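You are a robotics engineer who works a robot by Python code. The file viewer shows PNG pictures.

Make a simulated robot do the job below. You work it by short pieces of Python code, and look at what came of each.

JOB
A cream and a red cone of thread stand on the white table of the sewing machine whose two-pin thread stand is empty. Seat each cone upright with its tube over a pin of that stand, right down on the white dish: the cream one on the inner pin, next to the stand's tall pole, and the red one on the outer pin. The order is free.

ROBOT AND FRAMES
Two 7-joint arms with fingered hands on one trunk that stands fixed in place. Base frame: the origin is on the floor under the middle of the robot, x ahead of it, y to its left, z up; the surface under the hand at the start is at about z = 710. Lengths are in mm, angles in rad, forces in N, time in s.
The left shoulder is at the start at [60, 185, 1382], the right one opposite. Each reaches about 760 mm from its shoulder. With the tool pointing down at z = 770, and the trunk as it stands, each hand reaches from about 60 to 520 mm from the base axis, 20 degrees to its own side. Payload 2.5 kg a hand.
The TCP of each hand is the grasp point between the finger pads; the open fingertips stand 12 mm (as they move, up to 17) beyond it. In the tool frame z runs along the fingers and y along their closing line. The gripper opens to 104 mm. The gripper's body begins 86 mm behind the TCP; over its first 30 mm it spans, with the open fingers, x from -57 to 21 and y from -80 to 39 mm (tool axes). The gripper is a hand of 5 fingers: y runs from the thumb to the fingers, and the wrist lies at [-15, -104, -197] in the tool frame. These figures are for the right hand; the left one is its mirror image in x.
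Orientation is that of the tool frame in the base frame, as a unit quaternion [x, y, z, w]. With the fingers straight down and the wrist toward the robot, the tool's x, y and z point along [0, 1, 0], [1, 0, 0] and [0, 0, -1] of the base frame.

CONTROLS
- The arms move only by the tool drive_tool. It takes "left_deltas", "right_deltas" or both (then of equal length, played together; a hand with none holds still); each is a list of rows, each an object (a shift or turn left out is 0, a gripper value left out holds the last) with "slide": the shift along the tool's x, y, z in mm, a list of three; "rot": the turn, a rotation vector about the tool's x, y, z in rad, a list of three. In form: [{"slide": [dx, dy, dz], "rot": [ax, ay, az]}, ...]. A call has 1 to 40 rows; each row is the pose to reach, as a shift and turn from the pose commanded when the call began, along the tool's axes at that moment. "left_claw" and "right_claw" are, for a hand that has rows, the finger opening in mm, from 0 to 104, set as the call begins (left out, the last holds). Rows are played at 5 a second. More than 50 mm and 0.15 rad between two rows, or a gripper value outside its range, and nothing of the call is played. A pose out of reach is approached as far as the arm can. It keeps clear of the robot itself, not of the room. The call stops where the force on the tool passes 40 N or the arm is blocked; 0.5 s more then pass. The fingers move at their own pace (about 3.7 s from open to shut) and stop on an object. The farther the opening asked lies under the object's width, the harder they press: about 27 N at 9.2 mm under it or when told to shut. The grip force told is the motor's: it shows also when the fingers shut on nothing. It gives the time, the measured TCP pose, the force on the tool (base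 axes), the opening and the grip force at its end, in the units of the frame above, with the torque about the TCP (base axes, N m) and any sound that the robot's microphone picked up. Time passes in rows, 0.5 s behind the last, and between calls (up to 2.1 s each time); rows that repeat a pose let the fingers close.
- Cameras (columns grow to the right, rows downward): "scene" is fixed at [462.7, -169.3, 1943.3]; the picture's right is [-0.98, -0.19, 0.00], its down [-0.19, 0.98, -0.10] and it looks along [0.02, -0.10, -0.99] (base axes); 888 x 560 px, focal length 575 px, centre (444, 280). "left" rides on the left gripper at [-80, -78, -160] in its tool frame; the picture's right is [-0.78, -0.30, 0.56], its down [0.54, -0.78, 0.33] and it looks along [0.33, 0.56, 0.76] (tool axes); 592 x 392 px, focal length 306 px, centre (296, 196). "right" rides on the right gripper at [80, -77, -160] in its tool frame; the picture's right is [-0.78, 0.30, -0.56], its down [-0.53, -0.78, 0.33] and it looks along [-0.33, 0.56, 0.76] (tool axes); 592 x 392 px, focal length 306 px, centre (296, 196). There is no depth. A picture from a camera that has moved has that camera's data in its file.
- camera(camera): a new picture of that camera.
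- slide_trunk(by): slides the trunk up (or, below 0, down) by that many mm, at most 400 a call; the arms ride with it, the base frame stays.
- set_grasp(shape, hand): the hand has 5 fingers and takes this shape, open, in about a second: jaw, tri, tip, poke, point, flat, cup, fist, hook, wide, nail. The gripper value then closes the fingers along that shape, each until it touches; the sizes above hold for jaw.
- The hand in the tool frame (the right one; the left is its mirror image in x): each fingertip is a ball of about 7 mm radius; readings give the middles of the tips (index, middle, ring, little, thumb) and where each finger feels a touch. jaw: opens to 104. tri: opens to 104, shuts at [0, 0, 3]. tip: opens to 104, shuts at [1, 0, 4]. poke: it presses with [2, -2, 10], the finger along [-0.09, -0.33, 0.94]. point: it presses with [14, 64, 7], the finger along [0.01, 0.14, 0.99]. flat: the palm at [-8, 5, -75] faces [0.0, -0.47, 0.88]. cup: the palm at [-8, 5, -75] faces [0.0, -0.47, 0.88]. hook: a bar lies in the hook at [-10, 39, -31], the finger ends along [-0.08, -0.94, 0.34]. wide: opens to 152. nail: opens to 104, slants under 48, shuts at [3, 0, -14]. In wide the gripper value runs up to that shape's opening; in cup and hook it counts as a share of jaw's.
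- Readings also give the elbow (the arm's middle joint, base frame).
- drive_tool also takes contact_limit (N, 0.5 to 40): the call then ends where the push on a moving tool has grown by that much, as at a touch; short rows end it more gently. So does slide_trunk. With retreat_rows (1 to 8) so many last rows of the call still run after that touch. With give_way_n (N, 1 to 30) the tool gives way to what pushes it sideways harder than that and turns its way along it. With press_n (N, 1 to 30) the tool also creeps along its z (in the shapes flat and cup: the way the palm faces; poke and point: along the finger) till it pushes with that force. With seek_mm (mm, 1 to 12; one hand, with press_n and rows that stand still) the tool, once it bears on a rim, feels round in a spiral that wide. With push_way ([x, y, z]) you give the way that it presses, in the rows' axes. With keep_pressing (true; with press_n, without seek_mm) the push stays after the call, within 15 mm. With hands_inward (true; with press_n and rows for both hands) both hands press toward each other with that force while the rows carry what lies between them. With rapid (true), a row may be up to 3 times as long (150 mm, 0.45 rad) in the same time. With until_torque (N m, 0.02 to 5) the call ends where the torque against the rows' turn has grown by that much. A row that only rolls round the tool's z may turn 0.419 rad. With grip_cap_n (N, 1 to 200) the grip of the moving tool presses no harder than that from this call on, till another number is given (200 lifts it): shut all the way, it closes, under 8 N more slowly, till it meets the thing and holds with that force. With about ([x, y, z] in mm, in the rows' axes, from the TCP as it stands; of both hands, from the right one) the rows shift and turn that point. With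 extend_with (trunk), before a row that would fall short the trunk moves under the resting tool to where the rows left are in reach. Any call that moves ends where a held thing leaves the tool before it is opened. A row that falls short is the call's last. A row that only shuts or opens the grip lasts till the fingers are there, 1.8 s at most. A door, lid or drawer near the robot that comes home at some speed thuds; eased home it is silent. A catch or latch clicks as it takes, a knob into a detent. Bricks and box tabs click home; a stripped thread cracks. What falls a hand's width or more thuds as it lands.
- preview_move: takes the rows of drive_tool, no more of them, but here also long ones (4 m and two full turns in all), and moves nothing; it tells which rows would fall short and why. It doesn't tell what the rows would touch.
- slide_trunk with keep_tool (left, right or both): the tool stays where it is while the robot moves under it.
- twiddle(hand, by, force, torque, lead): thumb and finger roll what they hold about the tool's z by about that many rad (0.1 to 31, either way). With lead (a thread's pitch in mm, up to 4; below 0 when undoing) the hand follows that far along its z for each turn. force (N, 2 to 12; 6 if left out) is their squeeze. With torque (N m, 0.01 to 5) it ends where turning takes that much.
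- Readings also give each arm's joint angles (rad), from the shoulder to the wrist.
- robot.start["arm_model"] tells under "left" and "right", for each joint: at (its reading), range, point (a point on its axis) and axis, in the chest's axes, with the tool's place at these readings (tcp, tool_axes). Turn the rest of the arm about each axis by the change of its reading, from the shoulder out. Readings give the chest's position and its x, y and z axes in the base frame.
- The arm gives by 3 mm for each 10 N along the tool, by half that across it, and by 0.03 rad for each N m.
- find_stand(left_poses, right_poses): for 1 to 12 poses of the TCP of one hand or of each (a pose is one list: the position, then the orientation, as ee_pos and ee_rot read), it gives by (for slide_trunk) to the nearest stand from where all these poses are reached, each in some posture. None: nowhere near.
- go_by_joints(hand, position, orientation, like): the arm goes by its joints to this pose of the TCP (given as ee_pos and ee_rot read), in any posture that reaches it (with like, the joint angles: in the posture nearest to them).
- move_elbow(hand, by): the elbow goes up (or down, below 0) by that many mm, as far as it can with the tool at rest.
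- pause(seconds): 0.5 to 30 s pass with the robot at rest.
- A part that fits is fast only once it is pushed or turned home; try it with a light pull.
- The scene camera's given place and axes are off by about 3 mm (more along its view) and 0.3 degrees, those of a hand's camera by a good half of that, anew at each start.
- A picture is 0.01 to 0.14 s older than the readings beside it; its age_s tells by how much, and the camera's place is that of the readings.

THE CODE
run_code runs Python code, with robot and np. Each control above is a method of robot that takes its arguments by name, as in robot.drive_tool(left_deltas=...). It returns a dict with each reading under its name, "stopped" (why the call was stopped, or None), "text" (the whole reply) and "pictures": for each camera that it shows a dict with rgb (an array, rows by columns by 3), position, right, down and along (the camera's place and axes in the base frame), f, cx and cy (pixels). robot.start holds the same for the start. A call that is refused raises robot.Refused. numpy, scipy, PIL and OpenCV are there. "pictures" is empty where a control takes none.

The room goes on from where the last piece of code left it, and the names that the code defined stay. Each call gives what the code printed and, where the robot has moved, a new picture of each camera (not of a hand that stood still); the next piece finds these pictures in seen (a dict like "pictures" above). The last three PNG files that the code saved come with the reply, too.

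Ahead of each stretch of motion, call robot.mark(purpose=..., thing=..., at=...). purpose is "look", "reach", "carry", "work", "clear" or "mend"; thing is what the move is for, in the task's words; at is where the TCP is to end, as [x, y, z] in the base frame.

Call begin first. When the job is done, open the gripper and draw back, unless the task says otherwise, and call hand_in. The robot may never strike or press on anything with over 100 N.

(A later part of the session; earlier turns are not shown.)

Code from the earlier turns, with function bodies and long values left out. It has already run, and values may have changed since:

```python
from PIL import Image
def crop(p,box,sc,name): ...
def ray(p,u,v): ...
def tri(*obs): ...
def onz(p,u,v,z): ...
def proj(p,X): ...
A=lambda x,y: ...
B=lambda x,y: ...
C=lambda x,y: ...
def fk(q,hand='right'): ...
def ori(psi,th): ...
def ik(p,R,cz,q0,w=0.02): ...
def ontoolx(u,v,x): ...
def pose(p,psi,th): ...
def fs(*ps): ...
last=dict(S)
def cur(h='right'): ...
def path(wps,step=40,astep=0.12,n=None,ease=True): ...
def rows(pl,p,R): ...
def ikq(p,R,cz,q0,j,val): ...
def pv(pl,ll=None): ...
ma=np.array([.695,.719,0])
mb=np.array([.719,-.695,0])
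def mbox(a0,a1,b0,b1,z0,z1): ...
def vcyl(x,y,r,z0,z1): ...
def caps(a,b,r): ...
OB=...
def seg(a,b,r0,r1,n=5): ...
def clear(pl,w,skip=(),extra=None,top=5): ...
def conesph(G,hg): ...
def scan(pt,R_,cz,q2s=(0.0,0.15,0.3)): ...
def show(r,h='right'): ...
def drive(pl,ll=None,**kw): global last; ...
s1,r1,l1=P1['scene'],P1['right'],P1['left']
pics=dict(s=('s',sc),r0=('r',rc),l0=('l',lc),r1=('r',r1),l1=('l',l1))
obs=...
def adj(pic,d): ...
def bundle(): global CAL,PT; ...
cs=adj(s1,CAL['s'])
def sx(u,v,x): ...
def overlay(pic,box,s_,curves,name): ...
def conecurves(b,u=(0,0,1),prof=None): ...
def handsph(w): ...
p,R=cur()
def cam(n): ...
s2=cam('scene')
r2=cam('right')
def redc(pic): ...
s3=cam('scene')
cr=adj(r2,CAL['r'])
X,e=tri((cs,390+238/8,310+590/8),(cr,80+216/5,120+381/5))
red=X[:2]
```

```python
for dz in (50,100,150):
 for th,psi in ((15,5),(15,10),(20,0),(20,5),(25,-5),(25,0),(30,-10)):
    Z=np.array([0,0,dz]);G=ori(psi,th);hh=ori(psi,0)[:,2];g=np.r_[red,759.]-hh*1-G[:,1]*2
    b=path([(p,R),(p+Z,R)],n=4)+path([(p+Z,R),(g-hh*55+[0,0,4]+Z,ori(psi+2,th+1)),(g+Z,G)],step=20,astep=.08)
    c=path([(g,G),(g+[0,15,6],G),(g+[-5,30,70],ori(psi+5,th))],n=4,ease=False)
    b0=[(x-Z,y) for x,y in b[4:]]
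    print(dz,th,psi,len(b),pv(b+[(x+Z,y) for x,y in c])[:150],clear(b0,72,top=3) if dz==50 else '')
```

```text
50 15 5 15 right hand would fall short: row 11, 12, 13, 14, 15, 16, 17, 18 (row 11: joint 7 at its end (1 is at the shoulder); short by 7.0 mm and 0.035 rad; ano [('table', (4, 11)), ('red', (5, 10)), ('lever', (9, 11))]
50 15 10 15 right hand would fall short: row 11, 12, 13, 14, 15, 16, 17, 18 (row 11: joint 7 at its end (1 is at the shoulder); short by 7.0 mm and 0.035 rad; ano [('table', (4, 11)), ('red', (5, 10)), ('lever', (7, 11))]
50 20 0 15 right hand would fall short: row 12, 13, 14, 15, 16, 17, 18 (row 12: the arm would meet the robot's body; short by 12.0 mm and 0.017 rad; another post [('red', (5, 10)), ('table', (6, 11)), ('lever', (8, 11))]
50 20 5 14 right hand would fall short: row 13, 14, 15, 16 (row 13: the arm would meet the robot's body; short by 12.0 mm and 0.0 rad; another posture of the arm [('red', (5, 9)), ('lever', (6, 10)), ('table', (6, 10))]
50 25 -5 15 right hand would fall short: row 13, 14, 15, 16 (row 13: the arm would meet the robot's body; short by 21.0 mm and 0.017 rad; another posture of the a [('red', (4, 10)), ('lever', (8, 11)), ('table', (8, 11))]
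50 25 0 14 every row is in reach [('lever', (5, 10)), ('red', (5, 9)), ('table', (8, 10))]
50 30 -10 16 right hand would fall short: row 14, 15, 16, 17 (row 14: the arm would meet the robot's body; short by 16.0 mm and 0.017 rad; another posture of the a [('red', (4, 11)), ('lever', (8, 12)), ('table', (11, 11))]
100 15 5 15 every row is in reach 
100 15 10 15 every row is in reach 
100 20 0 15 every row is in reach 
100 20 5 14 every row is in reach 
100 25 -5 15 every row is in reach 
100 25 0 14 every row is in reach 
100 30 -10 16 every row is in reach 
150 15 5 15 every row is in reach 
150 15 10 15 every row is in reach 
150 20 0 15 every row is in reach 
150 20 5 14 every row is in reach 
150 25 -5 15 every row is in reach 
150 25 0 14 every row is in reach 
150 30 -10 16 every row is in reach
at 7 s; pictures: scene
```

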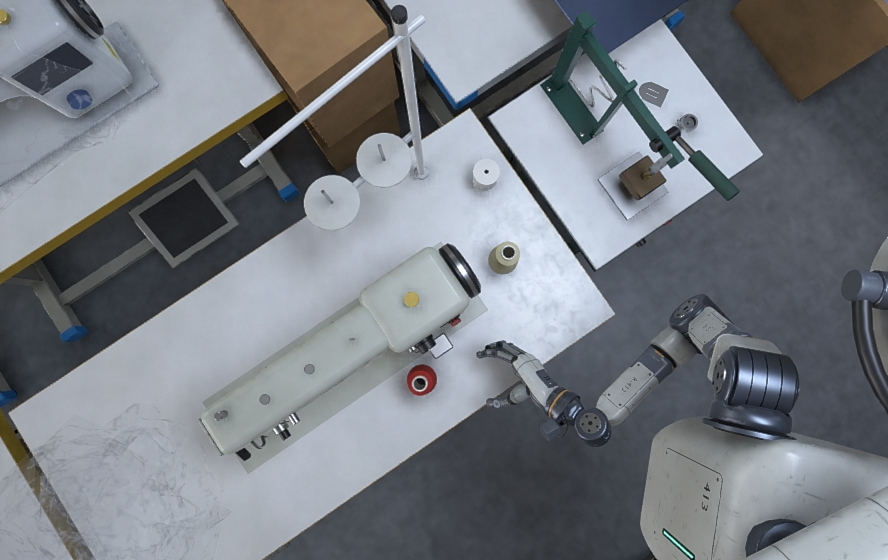

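```python
for dz in (80,100):
 for th,psi in ((25,-5),(27,-7)):
  for var in (0,1):
    Z=np.array([0,0,dz]);G=ori(psi,th);hh=ori(psi,0)[:,2];g=np.r_[red,760.]-hh*1-G[:,1]*1
    b=path([(p,R),(p+Z,R)],n=4)+path([(p+Z,R),(g-hh*55+[0,0,4]+Z,ori(psi+2,th+1)),(g+Z,G)],step=20,astep=.08)
    m=[([490,-35,980],ori(15,th)),([570,-150,1100],ori(15,th))] if var==0 else [([505,-25,980],ori(22,th)),([580,-140,1100],ori(22,th))]
    c=path([(g,G),(g+[0,15,8],G),(g+[-3,32,70],ori(psi+8,th))]+m+[([693,-356,1120],ori(-3,th))],n=20,ease=False)+path([([693,-356,1120],ori(-3,th)),([693,-356,1030],ori(-3,th))],n=3)
    b0=[(x-Z,y) for x,y in b[4:]]
    print(dz,th,psi,var,len(b),pv(b+[(x+Z,y) for x,y in c])[:190]);print('    ',clear(b0,72,top=3),clear(c[:-3],56,skip=('red','table'),extra=conesph(G,50),top=4))
q=np.array([1.2,0,.2,1.1,-.8,-1.2,1.8])
for v in (-.2,0,.2,.4):
    q,e,pts=ikq(np.array([693,-356,1030.]),ori(-3,25),1100,q,1,v);X=np.array(seg(pts[3],pts[5],50,45,10))
    print(q,pts[3],pts[5],[round((OB[n](X[:,:3])-X[:,3]).min()) for n in ('body','wheel')])
print(clear([(np.array([693,-356,1030.]),ori(-3,25))],72))
```

```text
80 25 -5 0 15 every row is in reach
     [('red', (5, 10)), ('lever', (7, 11)), ('table', (9, 11))] [('pino', (13, 19)), ('lever', (16, 1)), ('levarm', (27, 1)), ('marm', (29, 11))]
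80 25 -5 1 15 every row is in reach
     [('red', (5, 10)), ('lever', (7, 11)), ('table', (9, 11))] [('pino', (13, 19)), ('lever', (16, 1)), ('levarm', (27, 1)), ('marm', (30, 11))]
80 27 -7 0 15 every row is in reach
     [('red', (5, 10)), ('lever', (7, 11)), ('table', (11, 11))] [('pino', (13, 19)), ('lever', (17, 1)), ('levarm', (28, 1)), ('marm', (29, 11))]
80 27 -7 1 15 every row is in reach
     [('red', (5, 10)), ('lever', (7, 11)), ('table', (11, 11))] [('pino', (13, 19)), ('lever', (17, 1)), ('levarm', (28, 1)), ('marm', (30, 11))]
100 25 -5 0 15 every row is in reach
     [('red', (5, 10)), ('lever', (7, 11)), ('table', (9, 11))] [('pino', (13, 19)), ('lever', (16, 1)), ('levarm', (27, 1)), ('marm', (29, 11))]
100 25 -5 1 15 every row is in reach
     [('red', (5, 10)), ('lever', (7, 11)), ('table', (9, 11))] [('pino', (13, 19)), ('lever', (16, 1)), ('levarm', (27, 1)), ('marm', (30, 11))]
100 27 -7 0 15 every row is in reach
     [('red', (5, 10)), ('lever', (7, 11)), ('table', (11, 11))] [('pino', (13, 19)), ('lever', (17, 1)), ('levarm', (28, 1)), ('marm', (29, 11))]
100 27 -7 1 15 every row is in reach
     [('red', (5, 10)), ('lever', (7, 11)), ('table', (11, 11))] [('pino', (13, 19)), ('lever', (17, 1)), ('levarm', (28, 1)), ('marm', (30, 11))]
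[ 1.06 -0.2   0.55  1.23 -0.97 -0.89  1.57] [ 302.31 -141.16  985.15] [ 513.73 -242.01 1099.72] [32, 50]
[ 0.98  0.    0.22  1.23 -0.76 -1.06  1.75] [ 296.23 -189.    966.  ] [ 513.73 -242.01 1099.7 ] [17, 32]
[ 0.97  0.2  -0.07  1.23 -0.55 -1.19  1.93] [ 290.16 -236.85  965.6 ] [ 513.73 -242.   1099.69] [14, 22]
[ 1.01  0.4  -0.38  1.23 -0.32 -1.28  2.14] [ 284.34 -282.81  982.6 ] [ 513.73 -242.   1099.68] [28, 28]
[('disho', (9, 1)), ('dishi', (13, 1)), ('pini', (28, 1)), ('pino', (31, 1)), ('body', (58, 1))]
at 7 s; pictures: scene
```

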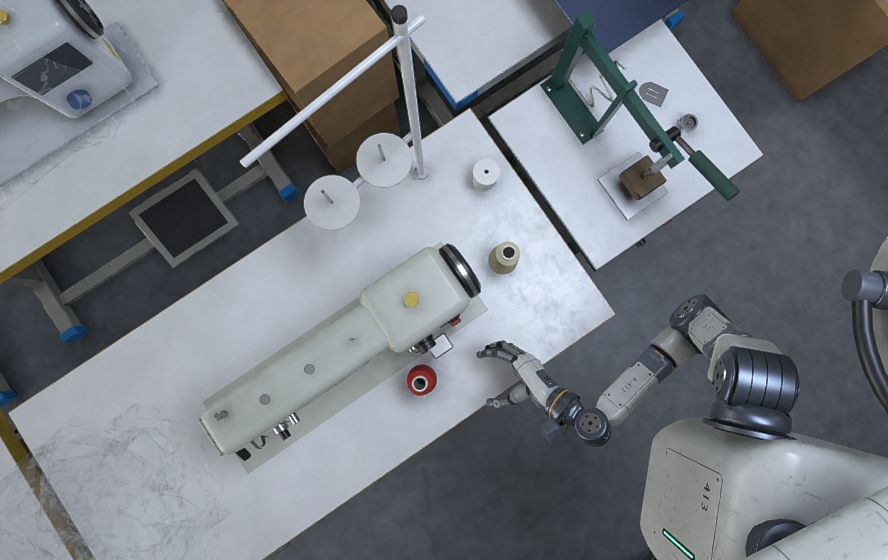

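```python
th,psi=25,-5
G=ori(psi,th);hh=ori(psi,0)[:,2];g=np.r_[red,760.]-hh*1-G[:,1]*1
robot.mark(purpose='reach',thing='red cone of thread',at=g.tolist())
r=robot.slide_trunk(by=-80,keep_tool='right');last.update(r);show(r)
p,R=cur()
b=path([(p,R),(g-hh*50+[0,0,2],G)],step=25,astep=.11)
t=pv(b+[(g,G)]);print(len(b),t,clear(b,76))
if t.startswith('every'):
    r=drive(b,right_claw=72)
```

```text
stopped None t 8.4
  ee_pos [365.4, -104.5, 801.6]
  ee_rot [0.891, 0.159, 0.418, -0.073]
  contact_force [0.1, 0.3, -0.3]
  torque [0.02, 0.0, 0.02]
  grip_width 80.5
  grasp_force 0.1
  fingertips [[5.8, 45.7, 4.1], [-11.4, 47.2, 3.4], [-27.6, 46.9, 0.0], [-42.9, 48.4, -14.2], [-0.3, -47.2, 2.7]]
  joint angles [-0.157, 0.394, -0.901, 2.178, -0.897, -1.532, 2.421]
  elbow [33.3, -274.7, 884.1]
  chest [1.1, 0.2, 1138.8] {'right hand out of reach, approached as far as the arm can': 'row 1'}
7 right hand would fall short: row 6, 7, 8 (row 6: the arm would meet the robot's body; short by 6.0 mm and 0.035 rad; the last pose is in reach with the trunk moved by -50.0 mm; with extend_with the robot looks for a place from which the rows are in reach) [('table', (11, 7)), ('lever', (25, 4)), ('red', (27, 7)), ('levarm', (49, 7)), ('sw', (68, 4))]
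at 8 s; pictures: scene, left
```

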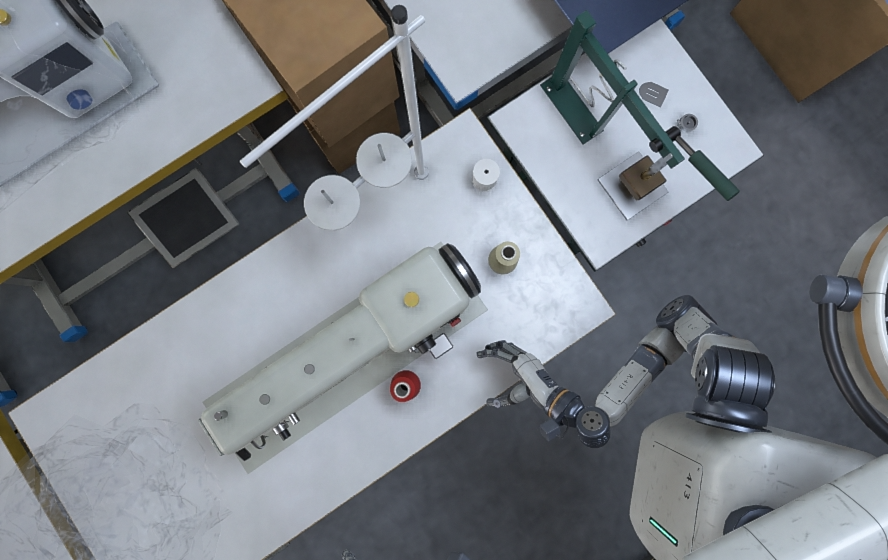

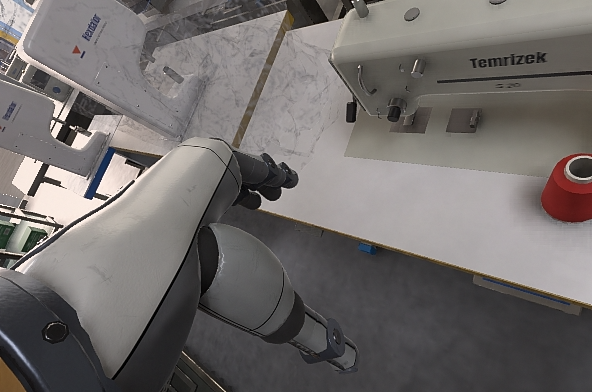

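```python
def redc(pic):
    a=pic['rgb'].astype(int)[345:480,250:480];m=(a[...,0]-a[...,1]>45);v,u=np.nonzero(m);return np.array([u.mean()+250,v.mean()+345])
print(redc(seen['scene']))
c0=redc(cam('scene'));print(c0)
for i in range(6):
    r=robot.pause(seconds=1.0);last.update(r);c1=redc(cam('scene'));print(r['time_s'],c1)
    if np.linalg.norm(c1-c0)<.3: break
    c0=c1
s2=cam('scene');r2=cam('right');l2=cam('left')
Image.fromarray(r2['rgb']).resize((1184,784),Image.BICUBIC).save('c.png')
Image.fromarray(l2['rgb']).resize((1184,784),Image.BICUBIC).save('b.png')
crop(s2,(330,320,470,440),8,'a.png')
```

```text
[405.64 384.75]
scene None taken
[405.64 384.75]
scene None taken
9.4 [405.62 384.76]
scene None taken
right None taken
left None taken
at 9 s; pictures: scene, c.png, b.png, a.png
```

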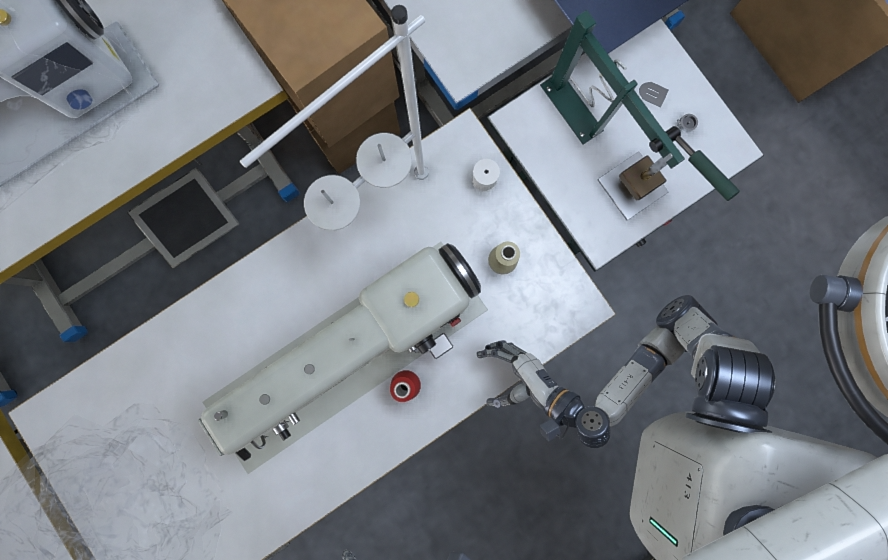

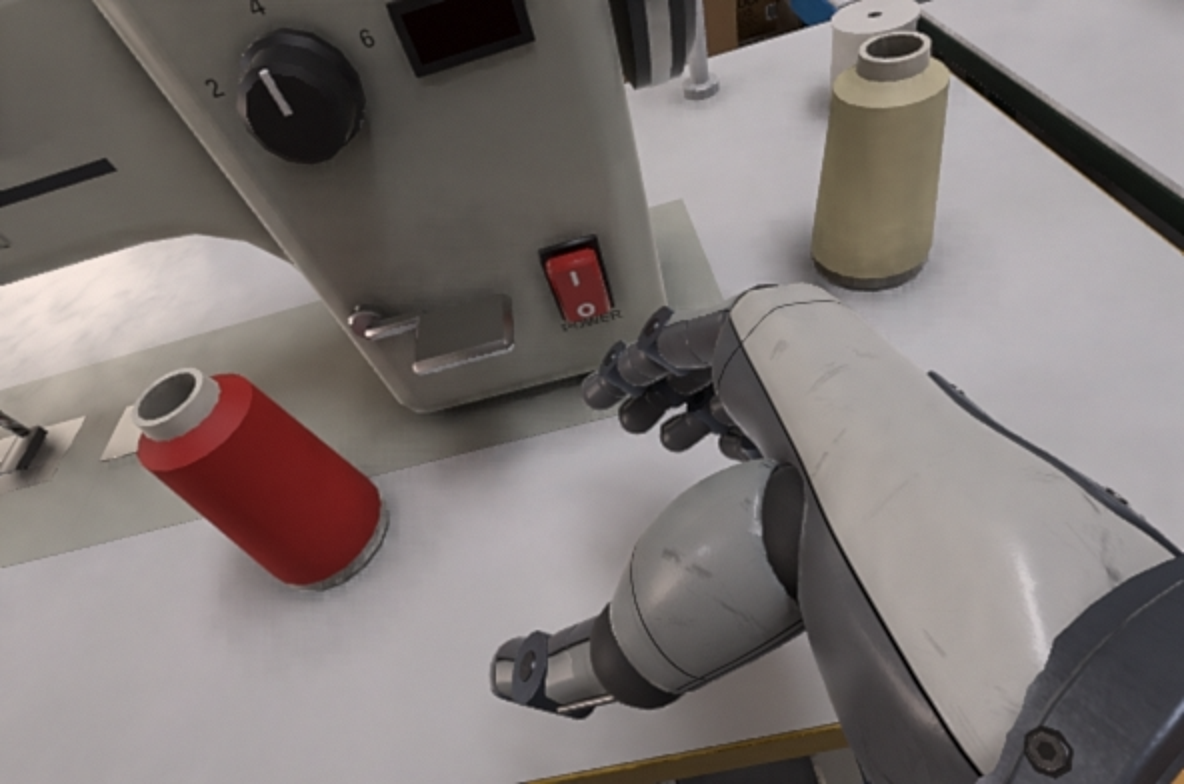

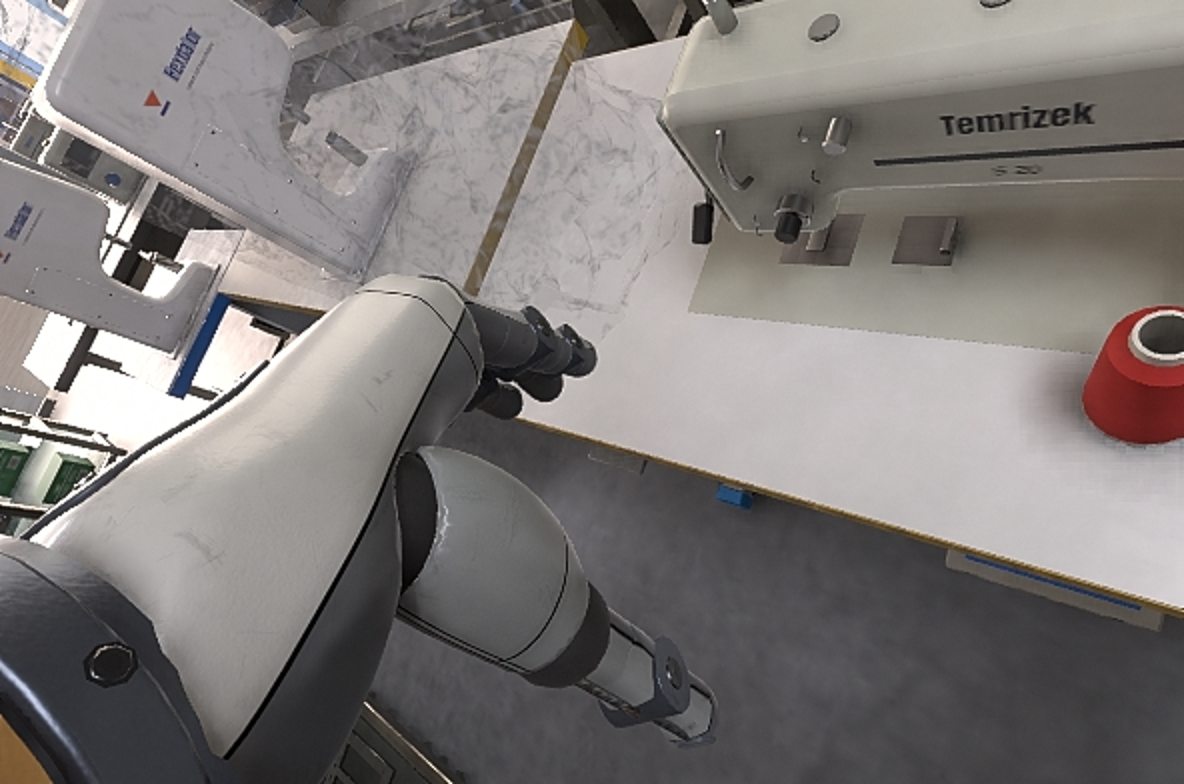

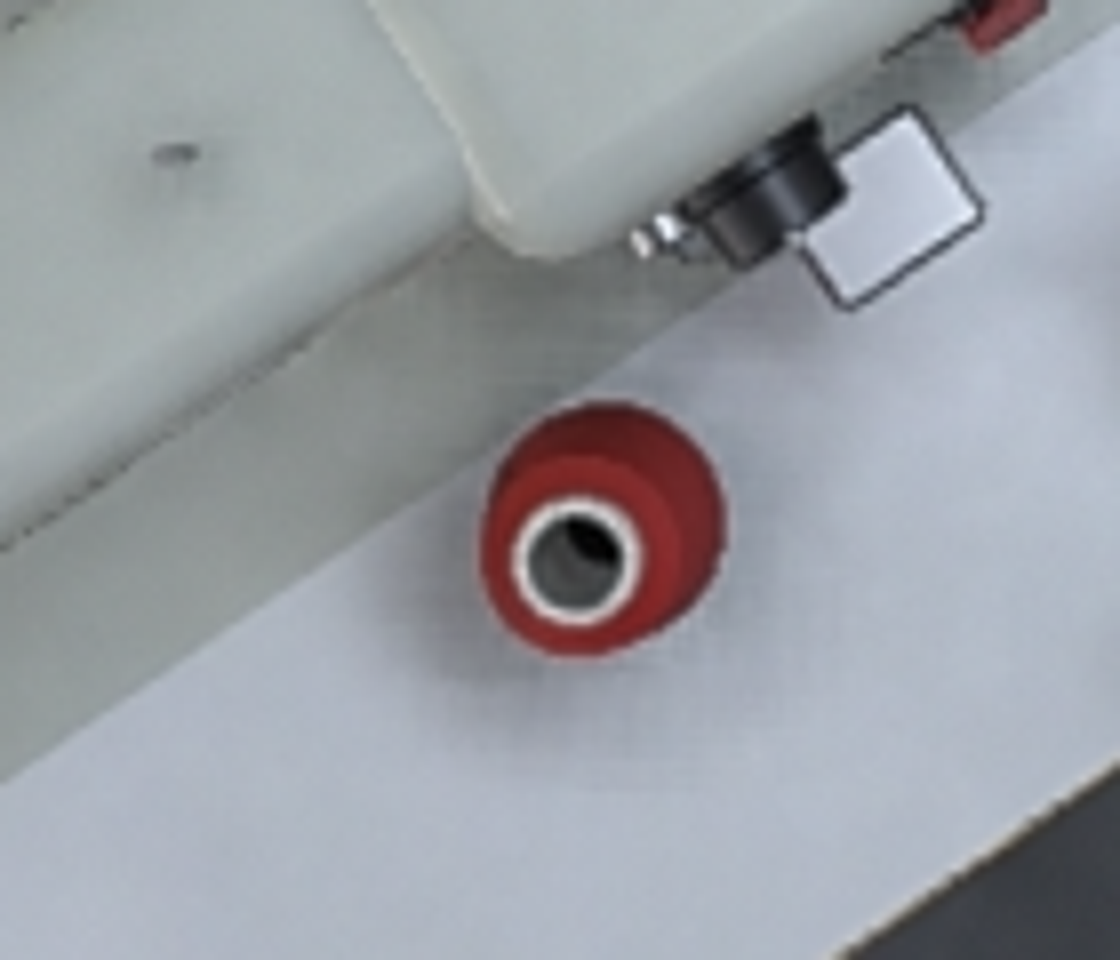

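```python
pics.update(r2=('r',r2),l2=('l',l2))
obs['red2']=[('s',330+577/8,320+560/8),('r2',168/2,397/2),('l2',1161/2,336/2)]
bundle()
red=PT['red2'][:2];cs=adj(s2,CAL['s']);cr=adj(r2,CAL['r'])
overlay(cr,(50,160,220,320),6,conecurves([*red,710.5]),'a.png')
OB['red']=vcyl(*red,28.5,710,828)
p,R=cur()
for th,psi in ((25,5),(25,10),(25,15),(30,0),(30,5),(30,10),(35,-5),(35,0),(35,5),(40,-5),(40,0)):
  for zg in (762,785):
    G=ori(psi,th);hh=ori(psi,0)[:,2];g=np.r_[red,zg]-hh*1
    b=path([(p,R),(g-hh*50+[0,0,4],ori(psi+1,th+1)),(g,G)],step=20,astep=.08)
    c=path([(g,G),(g+[0,12,10],G),(g+[-3,22,70],ori(psi+3,th)),([515,-35,980],ori(12,th)),([575,-150,zg+340],ori(10,th)),([693,-356,zg+360],ori(-3,th))],n=20,ease=False)+[(np.array([693,-356,zg+270.]),ori(-3,th))]
    print(th,psi,zg,len(b),pv(b+c)[:150]);print('    ',clear(b,74,top=4),clear(c[:-1],56,skip=('red','table'),extra=conesph(G,zg-710),top=3))
```

```text
cost 13.985116813532393 max 2.3233723979797105 [ 0.1   0.45 -0.36 -0.71 -0.19  0.67  0.29 -0.39  0.24 -0.01  0.72 -0.94 -0.59  0.04  0.28  0.06 -0.75  0.3 ]
ib [ 620.91 -446.1   980.07]
it [ 620.85 -446.12 1054.33]
ob [ 693.65 -356.23  980.02]
ot [ 693.7  -356.33 1054.38]
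cream [ 369.4  -352.59  827.05]
white [ 440.2  -521.01  769.57]
pole [ 577.7  -508.07  715.1 ]
yel [ 529.1  -219.65  968.24]
red [472.16 -72.92 826.79]
levR [ 441.73 -150.98  795.76]
levL [ 471.2  -121.93  796.69]
idx1 [ 387.89 -144.47  802.92]
th1 [351.52 -58.53 799.28]
red2 [524.34 -51.52 825.41]
25 5 762 11 every row is in reach
     [('levarm', (6, 11)), ('red', (7, 11)), ('lever', (9, 11)), ('table', (11, 11))] [('pino', (13, 20)), ('levarm', (16, 1)), ('lever', (20, 1))]
25 5 785 11 every row is in reach
     [('lever', (-5, 9)), ('levarm', (-3, 11)), ('red', (7, 11)), ('body', (21, 11))] [('pino', (13, 19)), ('levarm', (16, 1)), ('marm', (17, 10))]
25 10 762 11 every row is in reach
     [('lever', (4, 8)), ('levarm', (4, 11)), ('red', (7, 11)), ('table', (11, 11))] [('pino', (13, 20)), ('levarm', (13, 1)), ('lever', (17, 1))]
25 10 785 11 every row is in reach
     [('lever', (-8, 8)), ('levarm', (-6, 11)), ('red', (7, 11)), ('body', (17, 11))] [('pino', (13, 19)), ('levarm', (13, 1)), ('lever', (15, 1))]
25 15 762 11 every row is in reach
     [('lever', (-2, 8)), ('levarm', (1, 11)), ('red', (7, 11)), ('table', (11, 11))] [('levarm', (9, 1)), ('pino', (13, 20)), ('lever', (14, 1))]
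25 15 785 11 every row is in reach
     [('lever', (-12, 8)), ('levarm', (-9, 11)), ('red', (7, 11)), ('body', (13, 11))] [('levarm', (11, 1)), ('lever', (13, 1)), ('pino', (13, 19))]
30 0 762 11 every row is in reach
     [('red', (7, 11)), ('levarm', (7, 11)), ('lever', (9, 10)), ('table', (14, 11))] [('pino', (13, 20)), ('levarm', (18, 1)), ('lever', (21, 1))]
30 0 785 11 every row is in reach
     [('lever', (0, 9)), ('levarm', (0, 11)), ('red', (7, 11)), ('body', (24, 11))] [('pino', (13, 19)), ('marm', (17, 10)), ('levarm', (18, 1))]
30 5 762 11 every row is in reach
     [('lever', (5, 10)), ('levarm', (5, 11)), ('red', (7, 11)), ('table', (14, 11))] [('pino', (13, 20)), ('levarm', (16, 1)), ('lever', (18, 1))]
30 5 785 11 every row is in reach
     [('lever', (-5, 9)), ('levarm', (-4, 11)), ('red', (7, 11)), ('body', (21, 11))] [('pino', (13, 19)), ('levarm', (16, 1)), ('marm', (17, 10))]
30 10 762 11 every row is in reach
     [('lever', (2, 10)), ('levarm', (3, 11)), ('red', (7, 11)), ('table', (14, 11))] [('pino', (13, 20)), ('levarm', (13, 1)), ('lever', (16, 1))]
30 10 785 11 every row is in reach
     [('lever', (-8, 8)), ('levarm', (-7, 11)), ('red', (7, 11)), ('body', (17, 11))] [('pino', (13, 19)), ('levarm', (14, 1)), ('lever', (16, 1))]
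35 -5 762 11 every row is in reach
     [('red', (7, 10)), ('levarm', (9, 11)), ('lever', (10, 11)), ('table', (17, 11))] [('pino', (13, 20)), ('levarm', (21, 1)), ('marm', (24, 10))]
35 -5 785 11 every row is in reach
     [('lever', (4, 10)), ('levarm', (4, 11)), ('red', (7, 10)), ('body', (25, 11))] [('pino', (13, 19)), ('marm', (17, 10)), ('levarm', (22, 1))]
35 0 762 11 every row is in reach
     [('lever', (6, 10)), ('levarm', (6, 11)), ('red', (7, 11)), ('table', (17, 11))] [('pino', (13, 20)), ('levarm', (18, 1)), ('lever', (21, 1))]
35 0 785 11 every row is in reach
     [('lever', (0, 9)), ('levarm', (0, 11)), ('red', (7, 11)), ('body', (24, 11))] [('pino', (13, 19)), ('marm', (17, 10)), ('levarm', (19, 1))]
35 5 762 11 every row is in reach
     [('lever', (3, 10)), ('levarm', (4, 11)), ('red', (7, 11)), ('table', (17, 11))] [('pino', (13, 20)), ('levarm', (16, 1)), ('lever', (17, 1))]
35 5 785 11 every row is in reach
     [('lever', (-4, 9)), ('levarm', (-4, 11)), ('red', (7, 11)), ('body', (21, 11))] [('pino', (13, 19)), ('levarm', (16, 1)), ('marm', (17, 10))]
40 -5 762 11 every row is in reach
     [('red', (7, 10)), ('lever', (8, 10)), ('levarm', (8, 11)), ('table', (21, 11))] [('pino', (13, 20)), ('levarm', (21, 1)), ('marm', (24, 10))]
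40 -5 785 11 every row is in reach
     [('levarm', (4, 11)), ('lever', (5, 10)), ('red', (7, 10)), ('body', (25, 11))] [('pino', (13, 19)), ('marm', (17, 10)), ('levarm', (22, 1))]
40 0 762 11 every row is in reach
     [('lever', (4, 9)), ('levarm', (6, 11)), ('red', (7, 11)), ('table', (21, 11))] [('pino', (13, 20)), ('levarm', (18, 1)), ('lever', (21, 1))]
40 0 785 11 every row is in reach
     [('lever', (0, 9)), ('levarm', (0, 11)), ('red', (7, 11)), ('body', (24, 11))] [('pino', (13, 19)), ('marm', (17, 10)), ('levarm', (19, 1))]
at 9 s; pictures: scene, a.png
```

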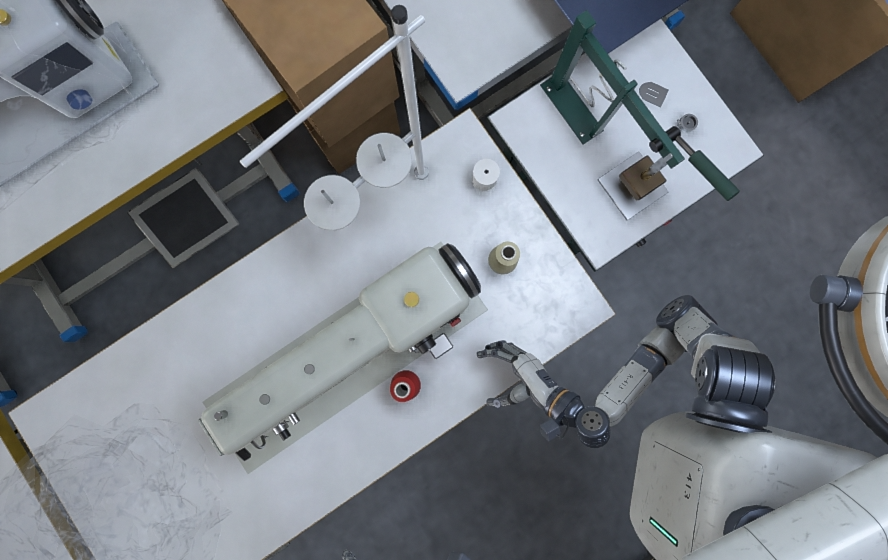

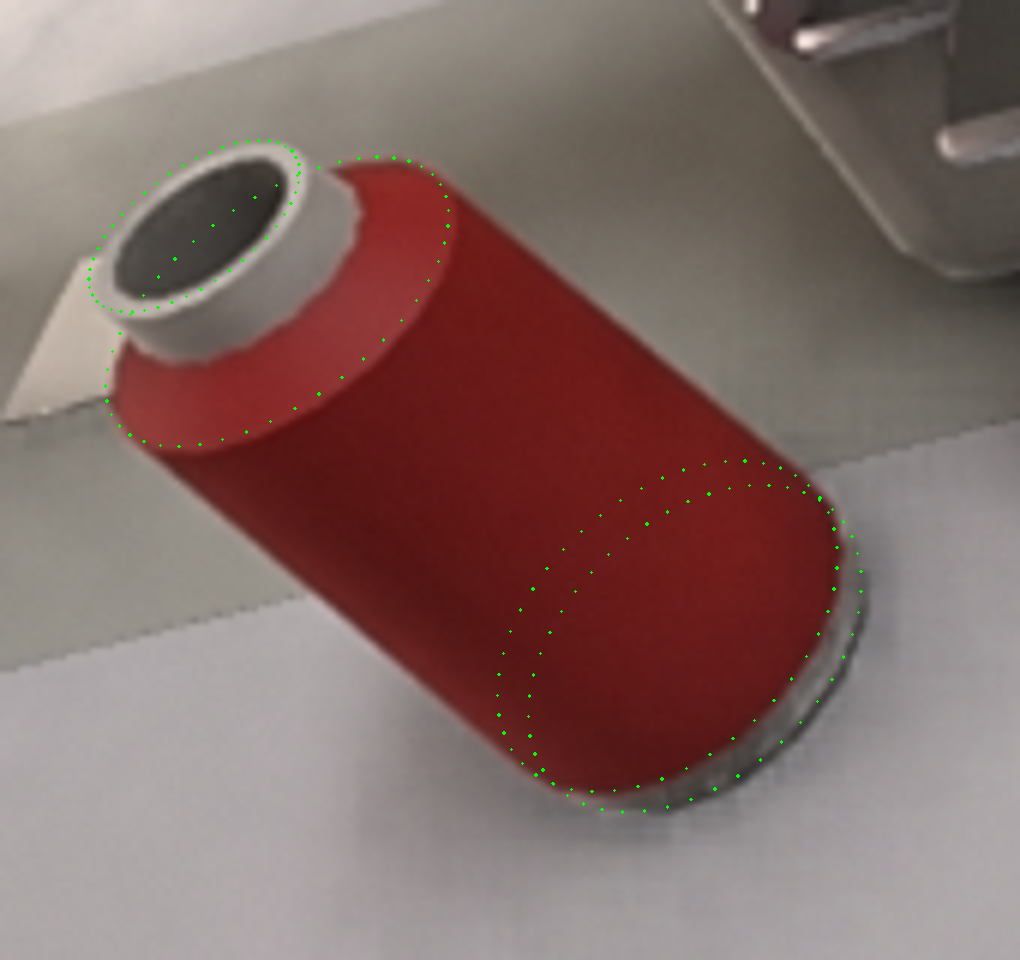

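```python
red=np.array([524.0,-52.0]);OB['red']=vcyl(*red,28.5,710,828)
for th,psi in ((26,0),(28,0),(30,0)):
    G=ori(psi,th);hh=ori(psi,0)[:,2];g=np.r_[red,763.]-hh*1
    b=path([(p,R),(g-hh*48+[0,0,1],G)],step=28,astep=.11)
    b2=path([b[-1],(g,G)],n=4)
    t=pv(b+b2+[(g+[0,12,10],G)]);print(th,len(b),t,clear(b,78,top=3),clear(b2,74,top=4))
    if t.startswith('every'): break
robot.mark(purpose='reach',thing='red cone of thread',at=g.tolist())
if t.startswith('every'):
    r=drive(b,right_claw=74)
    s3=cam('scene');r3=cam('right');print(redc(s3))
    overlay(adj(r3,CAL['r']),(100,100,400,340),4,conecurves([*red,710]),'a.png')
```

```text
26 7 every row is in reach [('lever', (14, 5)), ('table', (14, 7)), ('red', (27, 7))] [('red', (7, 4)), ('levarm', (7, 4)), ('lever', (10, 4)), ('table', (13, 4))]
stopped None t 11.7
  ee_pos [475.5, -52.2, 764.2]
  ee_rot [0.85, 0.001, 0.527, 0.002]
  contact_force [-0.1, 0.4, 0.1]
  torque [0.02, -0.03, -0.01]
  grip_width 76.1
  grasp_force 0.0
  fingertips [[6.3, 44.1, 3.9], [-11.1, 44.8, 4.0], [-27.4, 45.1, 0.1], [-42.6, 44.5, -12.8], [1.0, -45.0, 2.7]]
  joint angles [0.288, -0.033, -1.025, 1.286, -0.97, -1.644, 2.985]
  elbow [147.7, -162.1, 880.9]
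  chest [-0.1, -0.8, 1139.6] {"right joints allow a turn about the tool's z of": [0.0, -6.283]}
scene None taken
right None taken
[405.29 384.89]
at 12 s; pictures: scene, right, a.png
```

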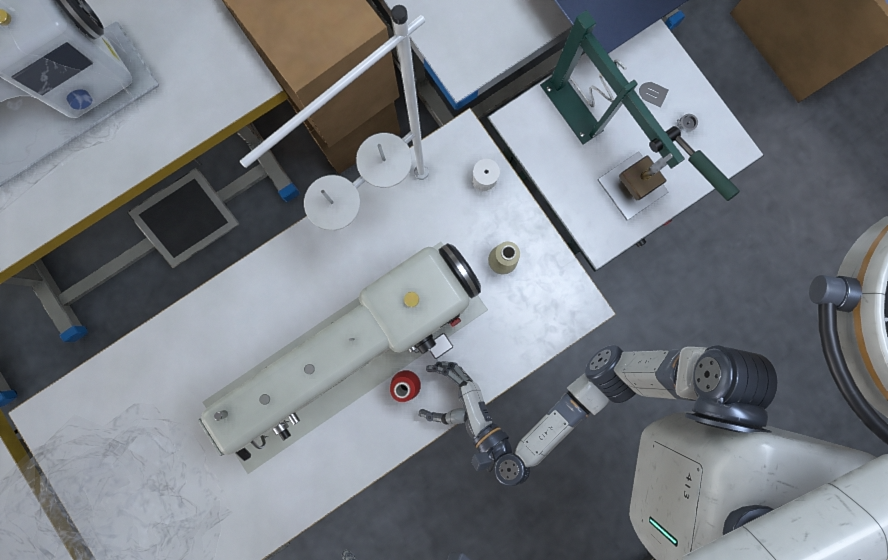

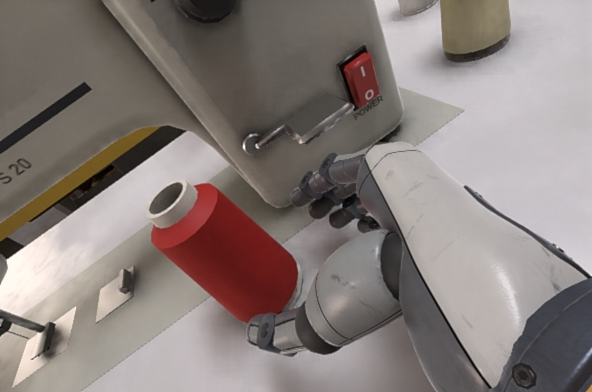

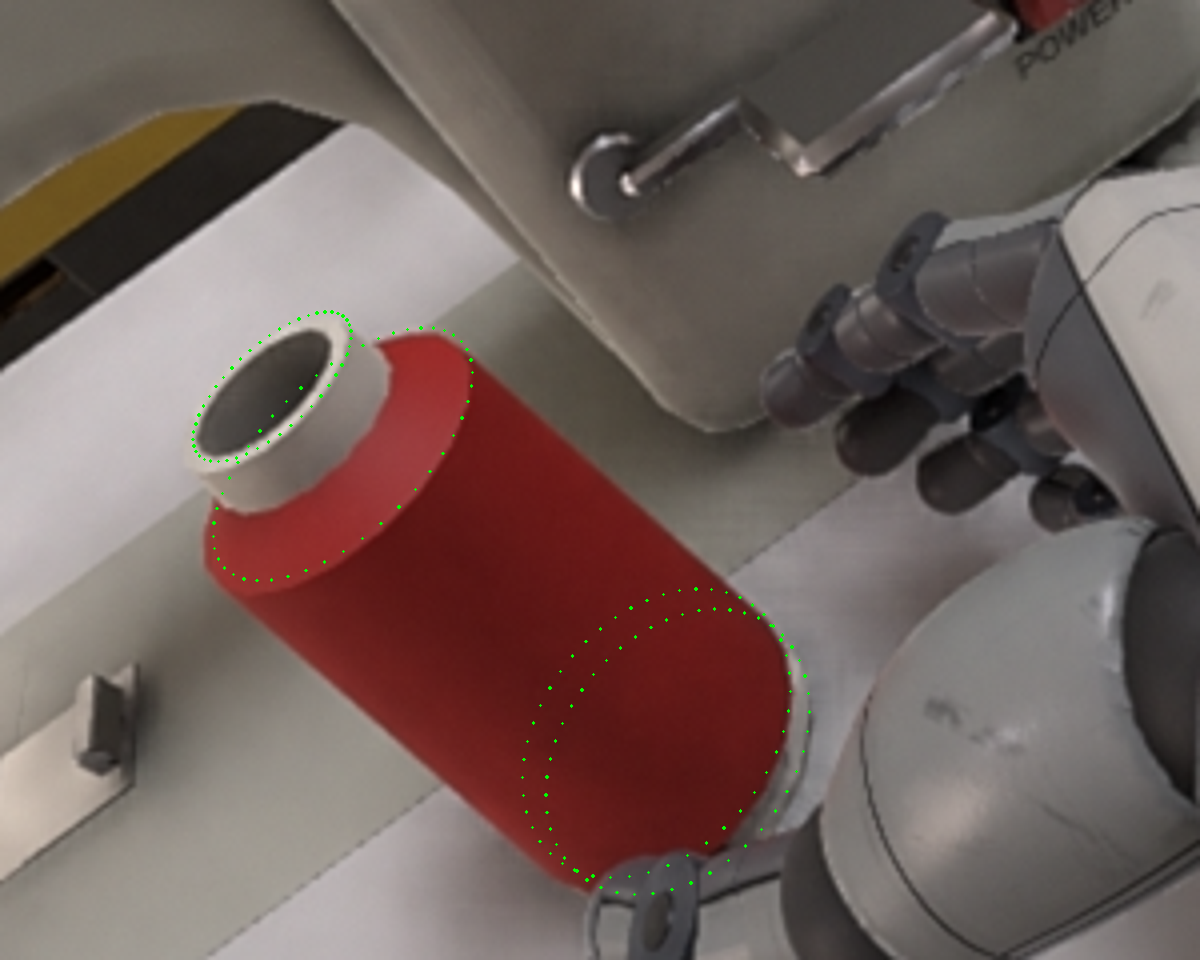

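```python
s3=cam('scene');r3=cam('right');print(redc(s3))
pics.update(r3=('r',r3))
assert np.linalg.norm(redc(s3)-[405.5,384.8])<.8
red=np.array([524.3,-50.8]);g=np.r_[red,763.]-hh*1
p,R=cur()
b2=[(p+(g-p)*s,G) for s in (.2,.48,.74,.92,1)]
t=pv(b2);print(t)
if t.startswith('every'):
    r=drive(b2)
    p,R=cur()
    if np.linalg.norm(p-g)<3 and np.linalg.norm(r['right_contact_force'])<2.5:
        r=robot.drive_tool(right_deltas=[{}],right_claw=40,grip_cap_n=16);last.update(r);show(r)
```

```text
scene None taken
right None taken
[405.28 384.87]
every row is in reach
stopped None t 13.0
  ee_pos [519.6, -50.1, 762.8]
  ee_rot [0.848, -0.002, 0.53, -0.002]
  contact_force [0.0, -0.4, 0.1]
  torque [0.03, 0.02, 0.02]
  grip_width 76.1
  grasp_force 0.0
  fingertips [[6.3, 44.1, 3.9], [-11.1, 44.8, 4.0], [-27.4, 45.1, 0.1], [-42.6, 44.5, -12.8], [1.0, -45.0, 2.7]]
  joint angles [0.382, -0.113, -0.932, 1.091, -0.97, -1.52, 3.007]
  elbow [167.8, -140.6, 895.1]
  chest [-0.2, -0.6, 1139.6] {"right joints allow a turn about the tool's z of": [0.0, -6.283]}
at 13 s; pictures: scene, right
```

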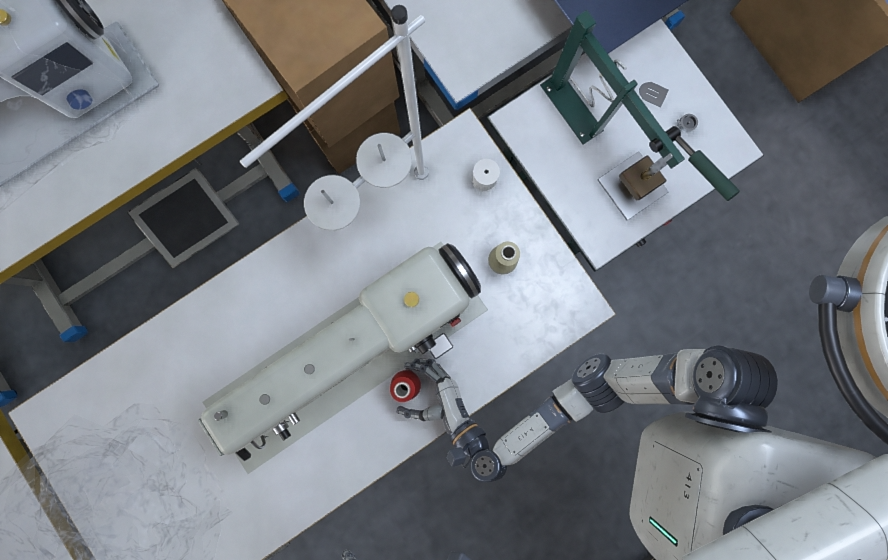

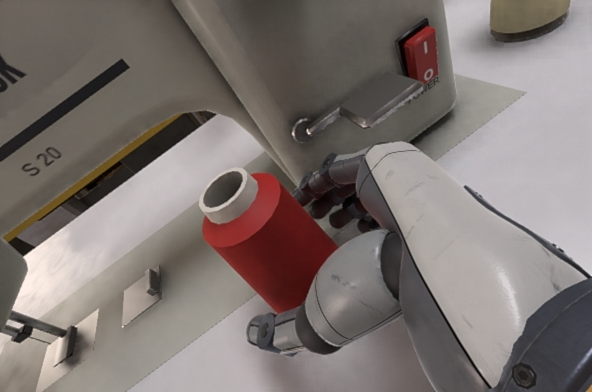

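```python
r4=cam('right');print(r4['position'],seen['right']['position'],r3['position'])
print(r['text'])
cr=adj(r4,CAL['r'])
overlay(cr,(180,130,400,350),5,conecurves([*red,710]),'a.png')
p,R=cur()
print(robot.preview_move(right_deltas=rows([(p+[4,0,0],R)],p,R))['text'])
print(robot.preview_move(right_deltas=[{}])['text'])
print(p+np.array(last['right_fingertips'])@R.T)
```

```text
right None taken
[412.3  27.3 904.1] [412.3  27.3 904.1] [366.7  26.6 906.7]
time_s: 13.0
left_ee_pos: [485.0, 173.4, 1082.6]
left_ee_rot: [0.706, 0.708, -0.001, 0.0]
left_contact_force: [-0.2, -0.7, -0.2]
left_torque: [0.01, -0.05, 0.02]
left_grip_width: 103.7
left_grasp_force: 0.1
left_shape: jaw
left_fingertips: [[-6.0, 58.3, 2.8], [10.7, 59.7, 4.2], [27.4, 59.8, 0.0], [42.4, 56.5, -19.0], [0.3, -58.8, 1.9]]
left_joint angles: [1.517, 0.812, -0.956, 1.854, 1.141, -1.752, 0.855]
left_elbow: [259.9, 370.6, 1136.9]
right_ee_pos: [519.6, -50.1, 762.8]
right_ee_rot: [0.848, -0.002, 0.53, -0.002]
right_contact_force: [0.0, -0.4, 0.1]
right_torque: [0.03, 0.02, 0.02]
right_grip_width: 76.1
right_grasp_force: 0.0
right_shape: jaw
right_fingertips: [[6.3, 44.1, 3.9], [-11.1, 44.8, 4.0], [-27.4, 45.1, 0.1], [-42.6, 44.5, -12.8], [1.0, -45.0, 2.7]]
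right_joint angles: [0.382, -0.113, -0.932, 1.091, -0.97, -1.52, 3.007]
right_elbow: [167.8, -140.6, 895.1]
right joints allow a turn about the tool's z of: [0.0, -6.283]
trunk travel left (down, up): [-533.0, 407.0]
chest position: [-0.2, -0.6, 1139.6]
chest axes: [[1.0, 0.0, 0.0001], [0.0, 1.0, -0.0001], [-0.0001, 0.0001, 1.0]]
right hand would fall short: row 1 (row 1: the arm would meet the robot's body; short by 4.0 mm and 0.0 rad; the last pose is in reach with the trunk moved by -50.0 mm; with extend_with the robot looks for a place from which the rows are in reach)
right fingertips at the last pose, as now bent (base frame): [[531.0, -95.0, 766.0], [523.0, -96.0, 751.0], [513.0, -96.0, 738.0], [494.0, -96.0, 731.0], [527.0, -6.0, 762.0]]
every row is in reach
right fingertips at the last pose, as now bent (base frame): [[527.0, -95.0, 766.0], [519.0, -96.0, 751.0], [509.0, -96.0, 738.0], [490.0, -96.0, 731.0], [523.0, -6.0, 762.0]]
[[525.81 -94.23 766.51]
 [518.27 -94.83 750.82]
 [507.63 -95.05 737.88]
 [489.37 -94.38 729.87]
 [522.52  -5.1  762.76]]
at 13 s; pictures: scene, a.png
```

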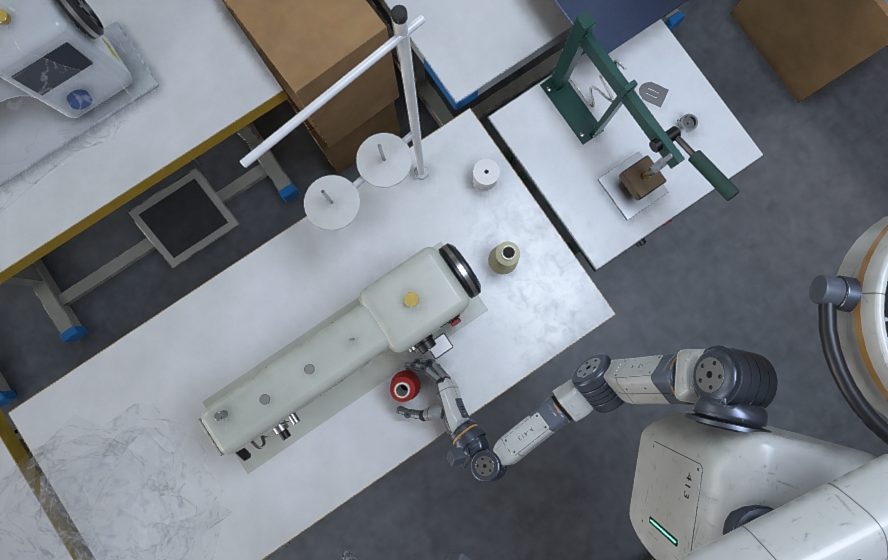

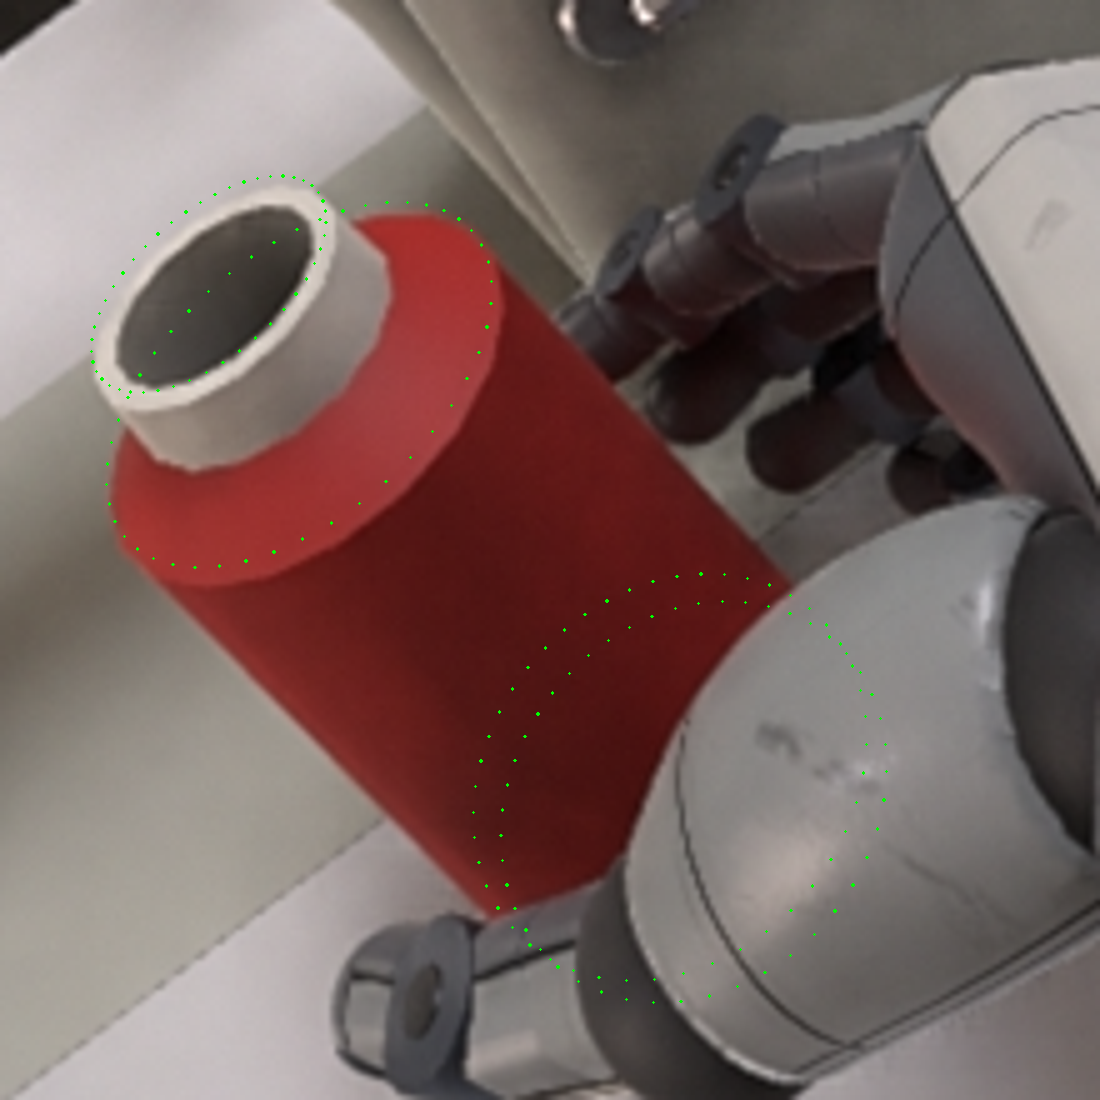

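```python
r=robot.drive_tool(right_deltas=[{}],right_claw=40,grip_cap_n=16);last.update(r);show(r)
r5=cam('right');s5=cam('scene')
overlay(adj(r5,CAL['r']),(180,130,400,350),5,conecurves([522.5,-51,710]),'a.png')
crop(s5,(370,330,490,440),8,'b.png')
```

```text
stopped None t 14.2
  ee_pos [519.5, -50.4, 762.8]
  ee_rot [0.848, -0.002, 0.53, -0.002]
  contact_force [0.2, 0.4, 0.3]
  torque [-0.07, 0.0, 0.0]
  grip_width 48.4
  grasp_force 15.4
  fingertips [[6.7, 30.0, 3.8], [-11.4, 31.5, 4.1], [-28.3, 28.7, 0.2], [-42.0, 28.1, -11.5], [0.9, -33.9, 3.6]]
  joint angles [0.382, -0.112, -0.934, 1.091, -0.97, -1.52, 3.005]
  elbow [171.4, -138.2, 897.5]
  chest [-0.1, -0.7, 1139.6] {'left_mean force': [-0.12, 0.0, -0.11], 'right_mean force': [0.14, 0.17, 0.22], 'right_touch': [[5.0, 25.2, 2.0], [-10.4, 25.8, 5.1], [-26.8, 24.0, 2.0], None, [1.3, -28.6, 3.6]], "right joints allow a turn about the tool's z of": [0.0, -6.283]}
right None taken
scene None taken
at 14 s; pictures: scene, right, a.png, b.png
```

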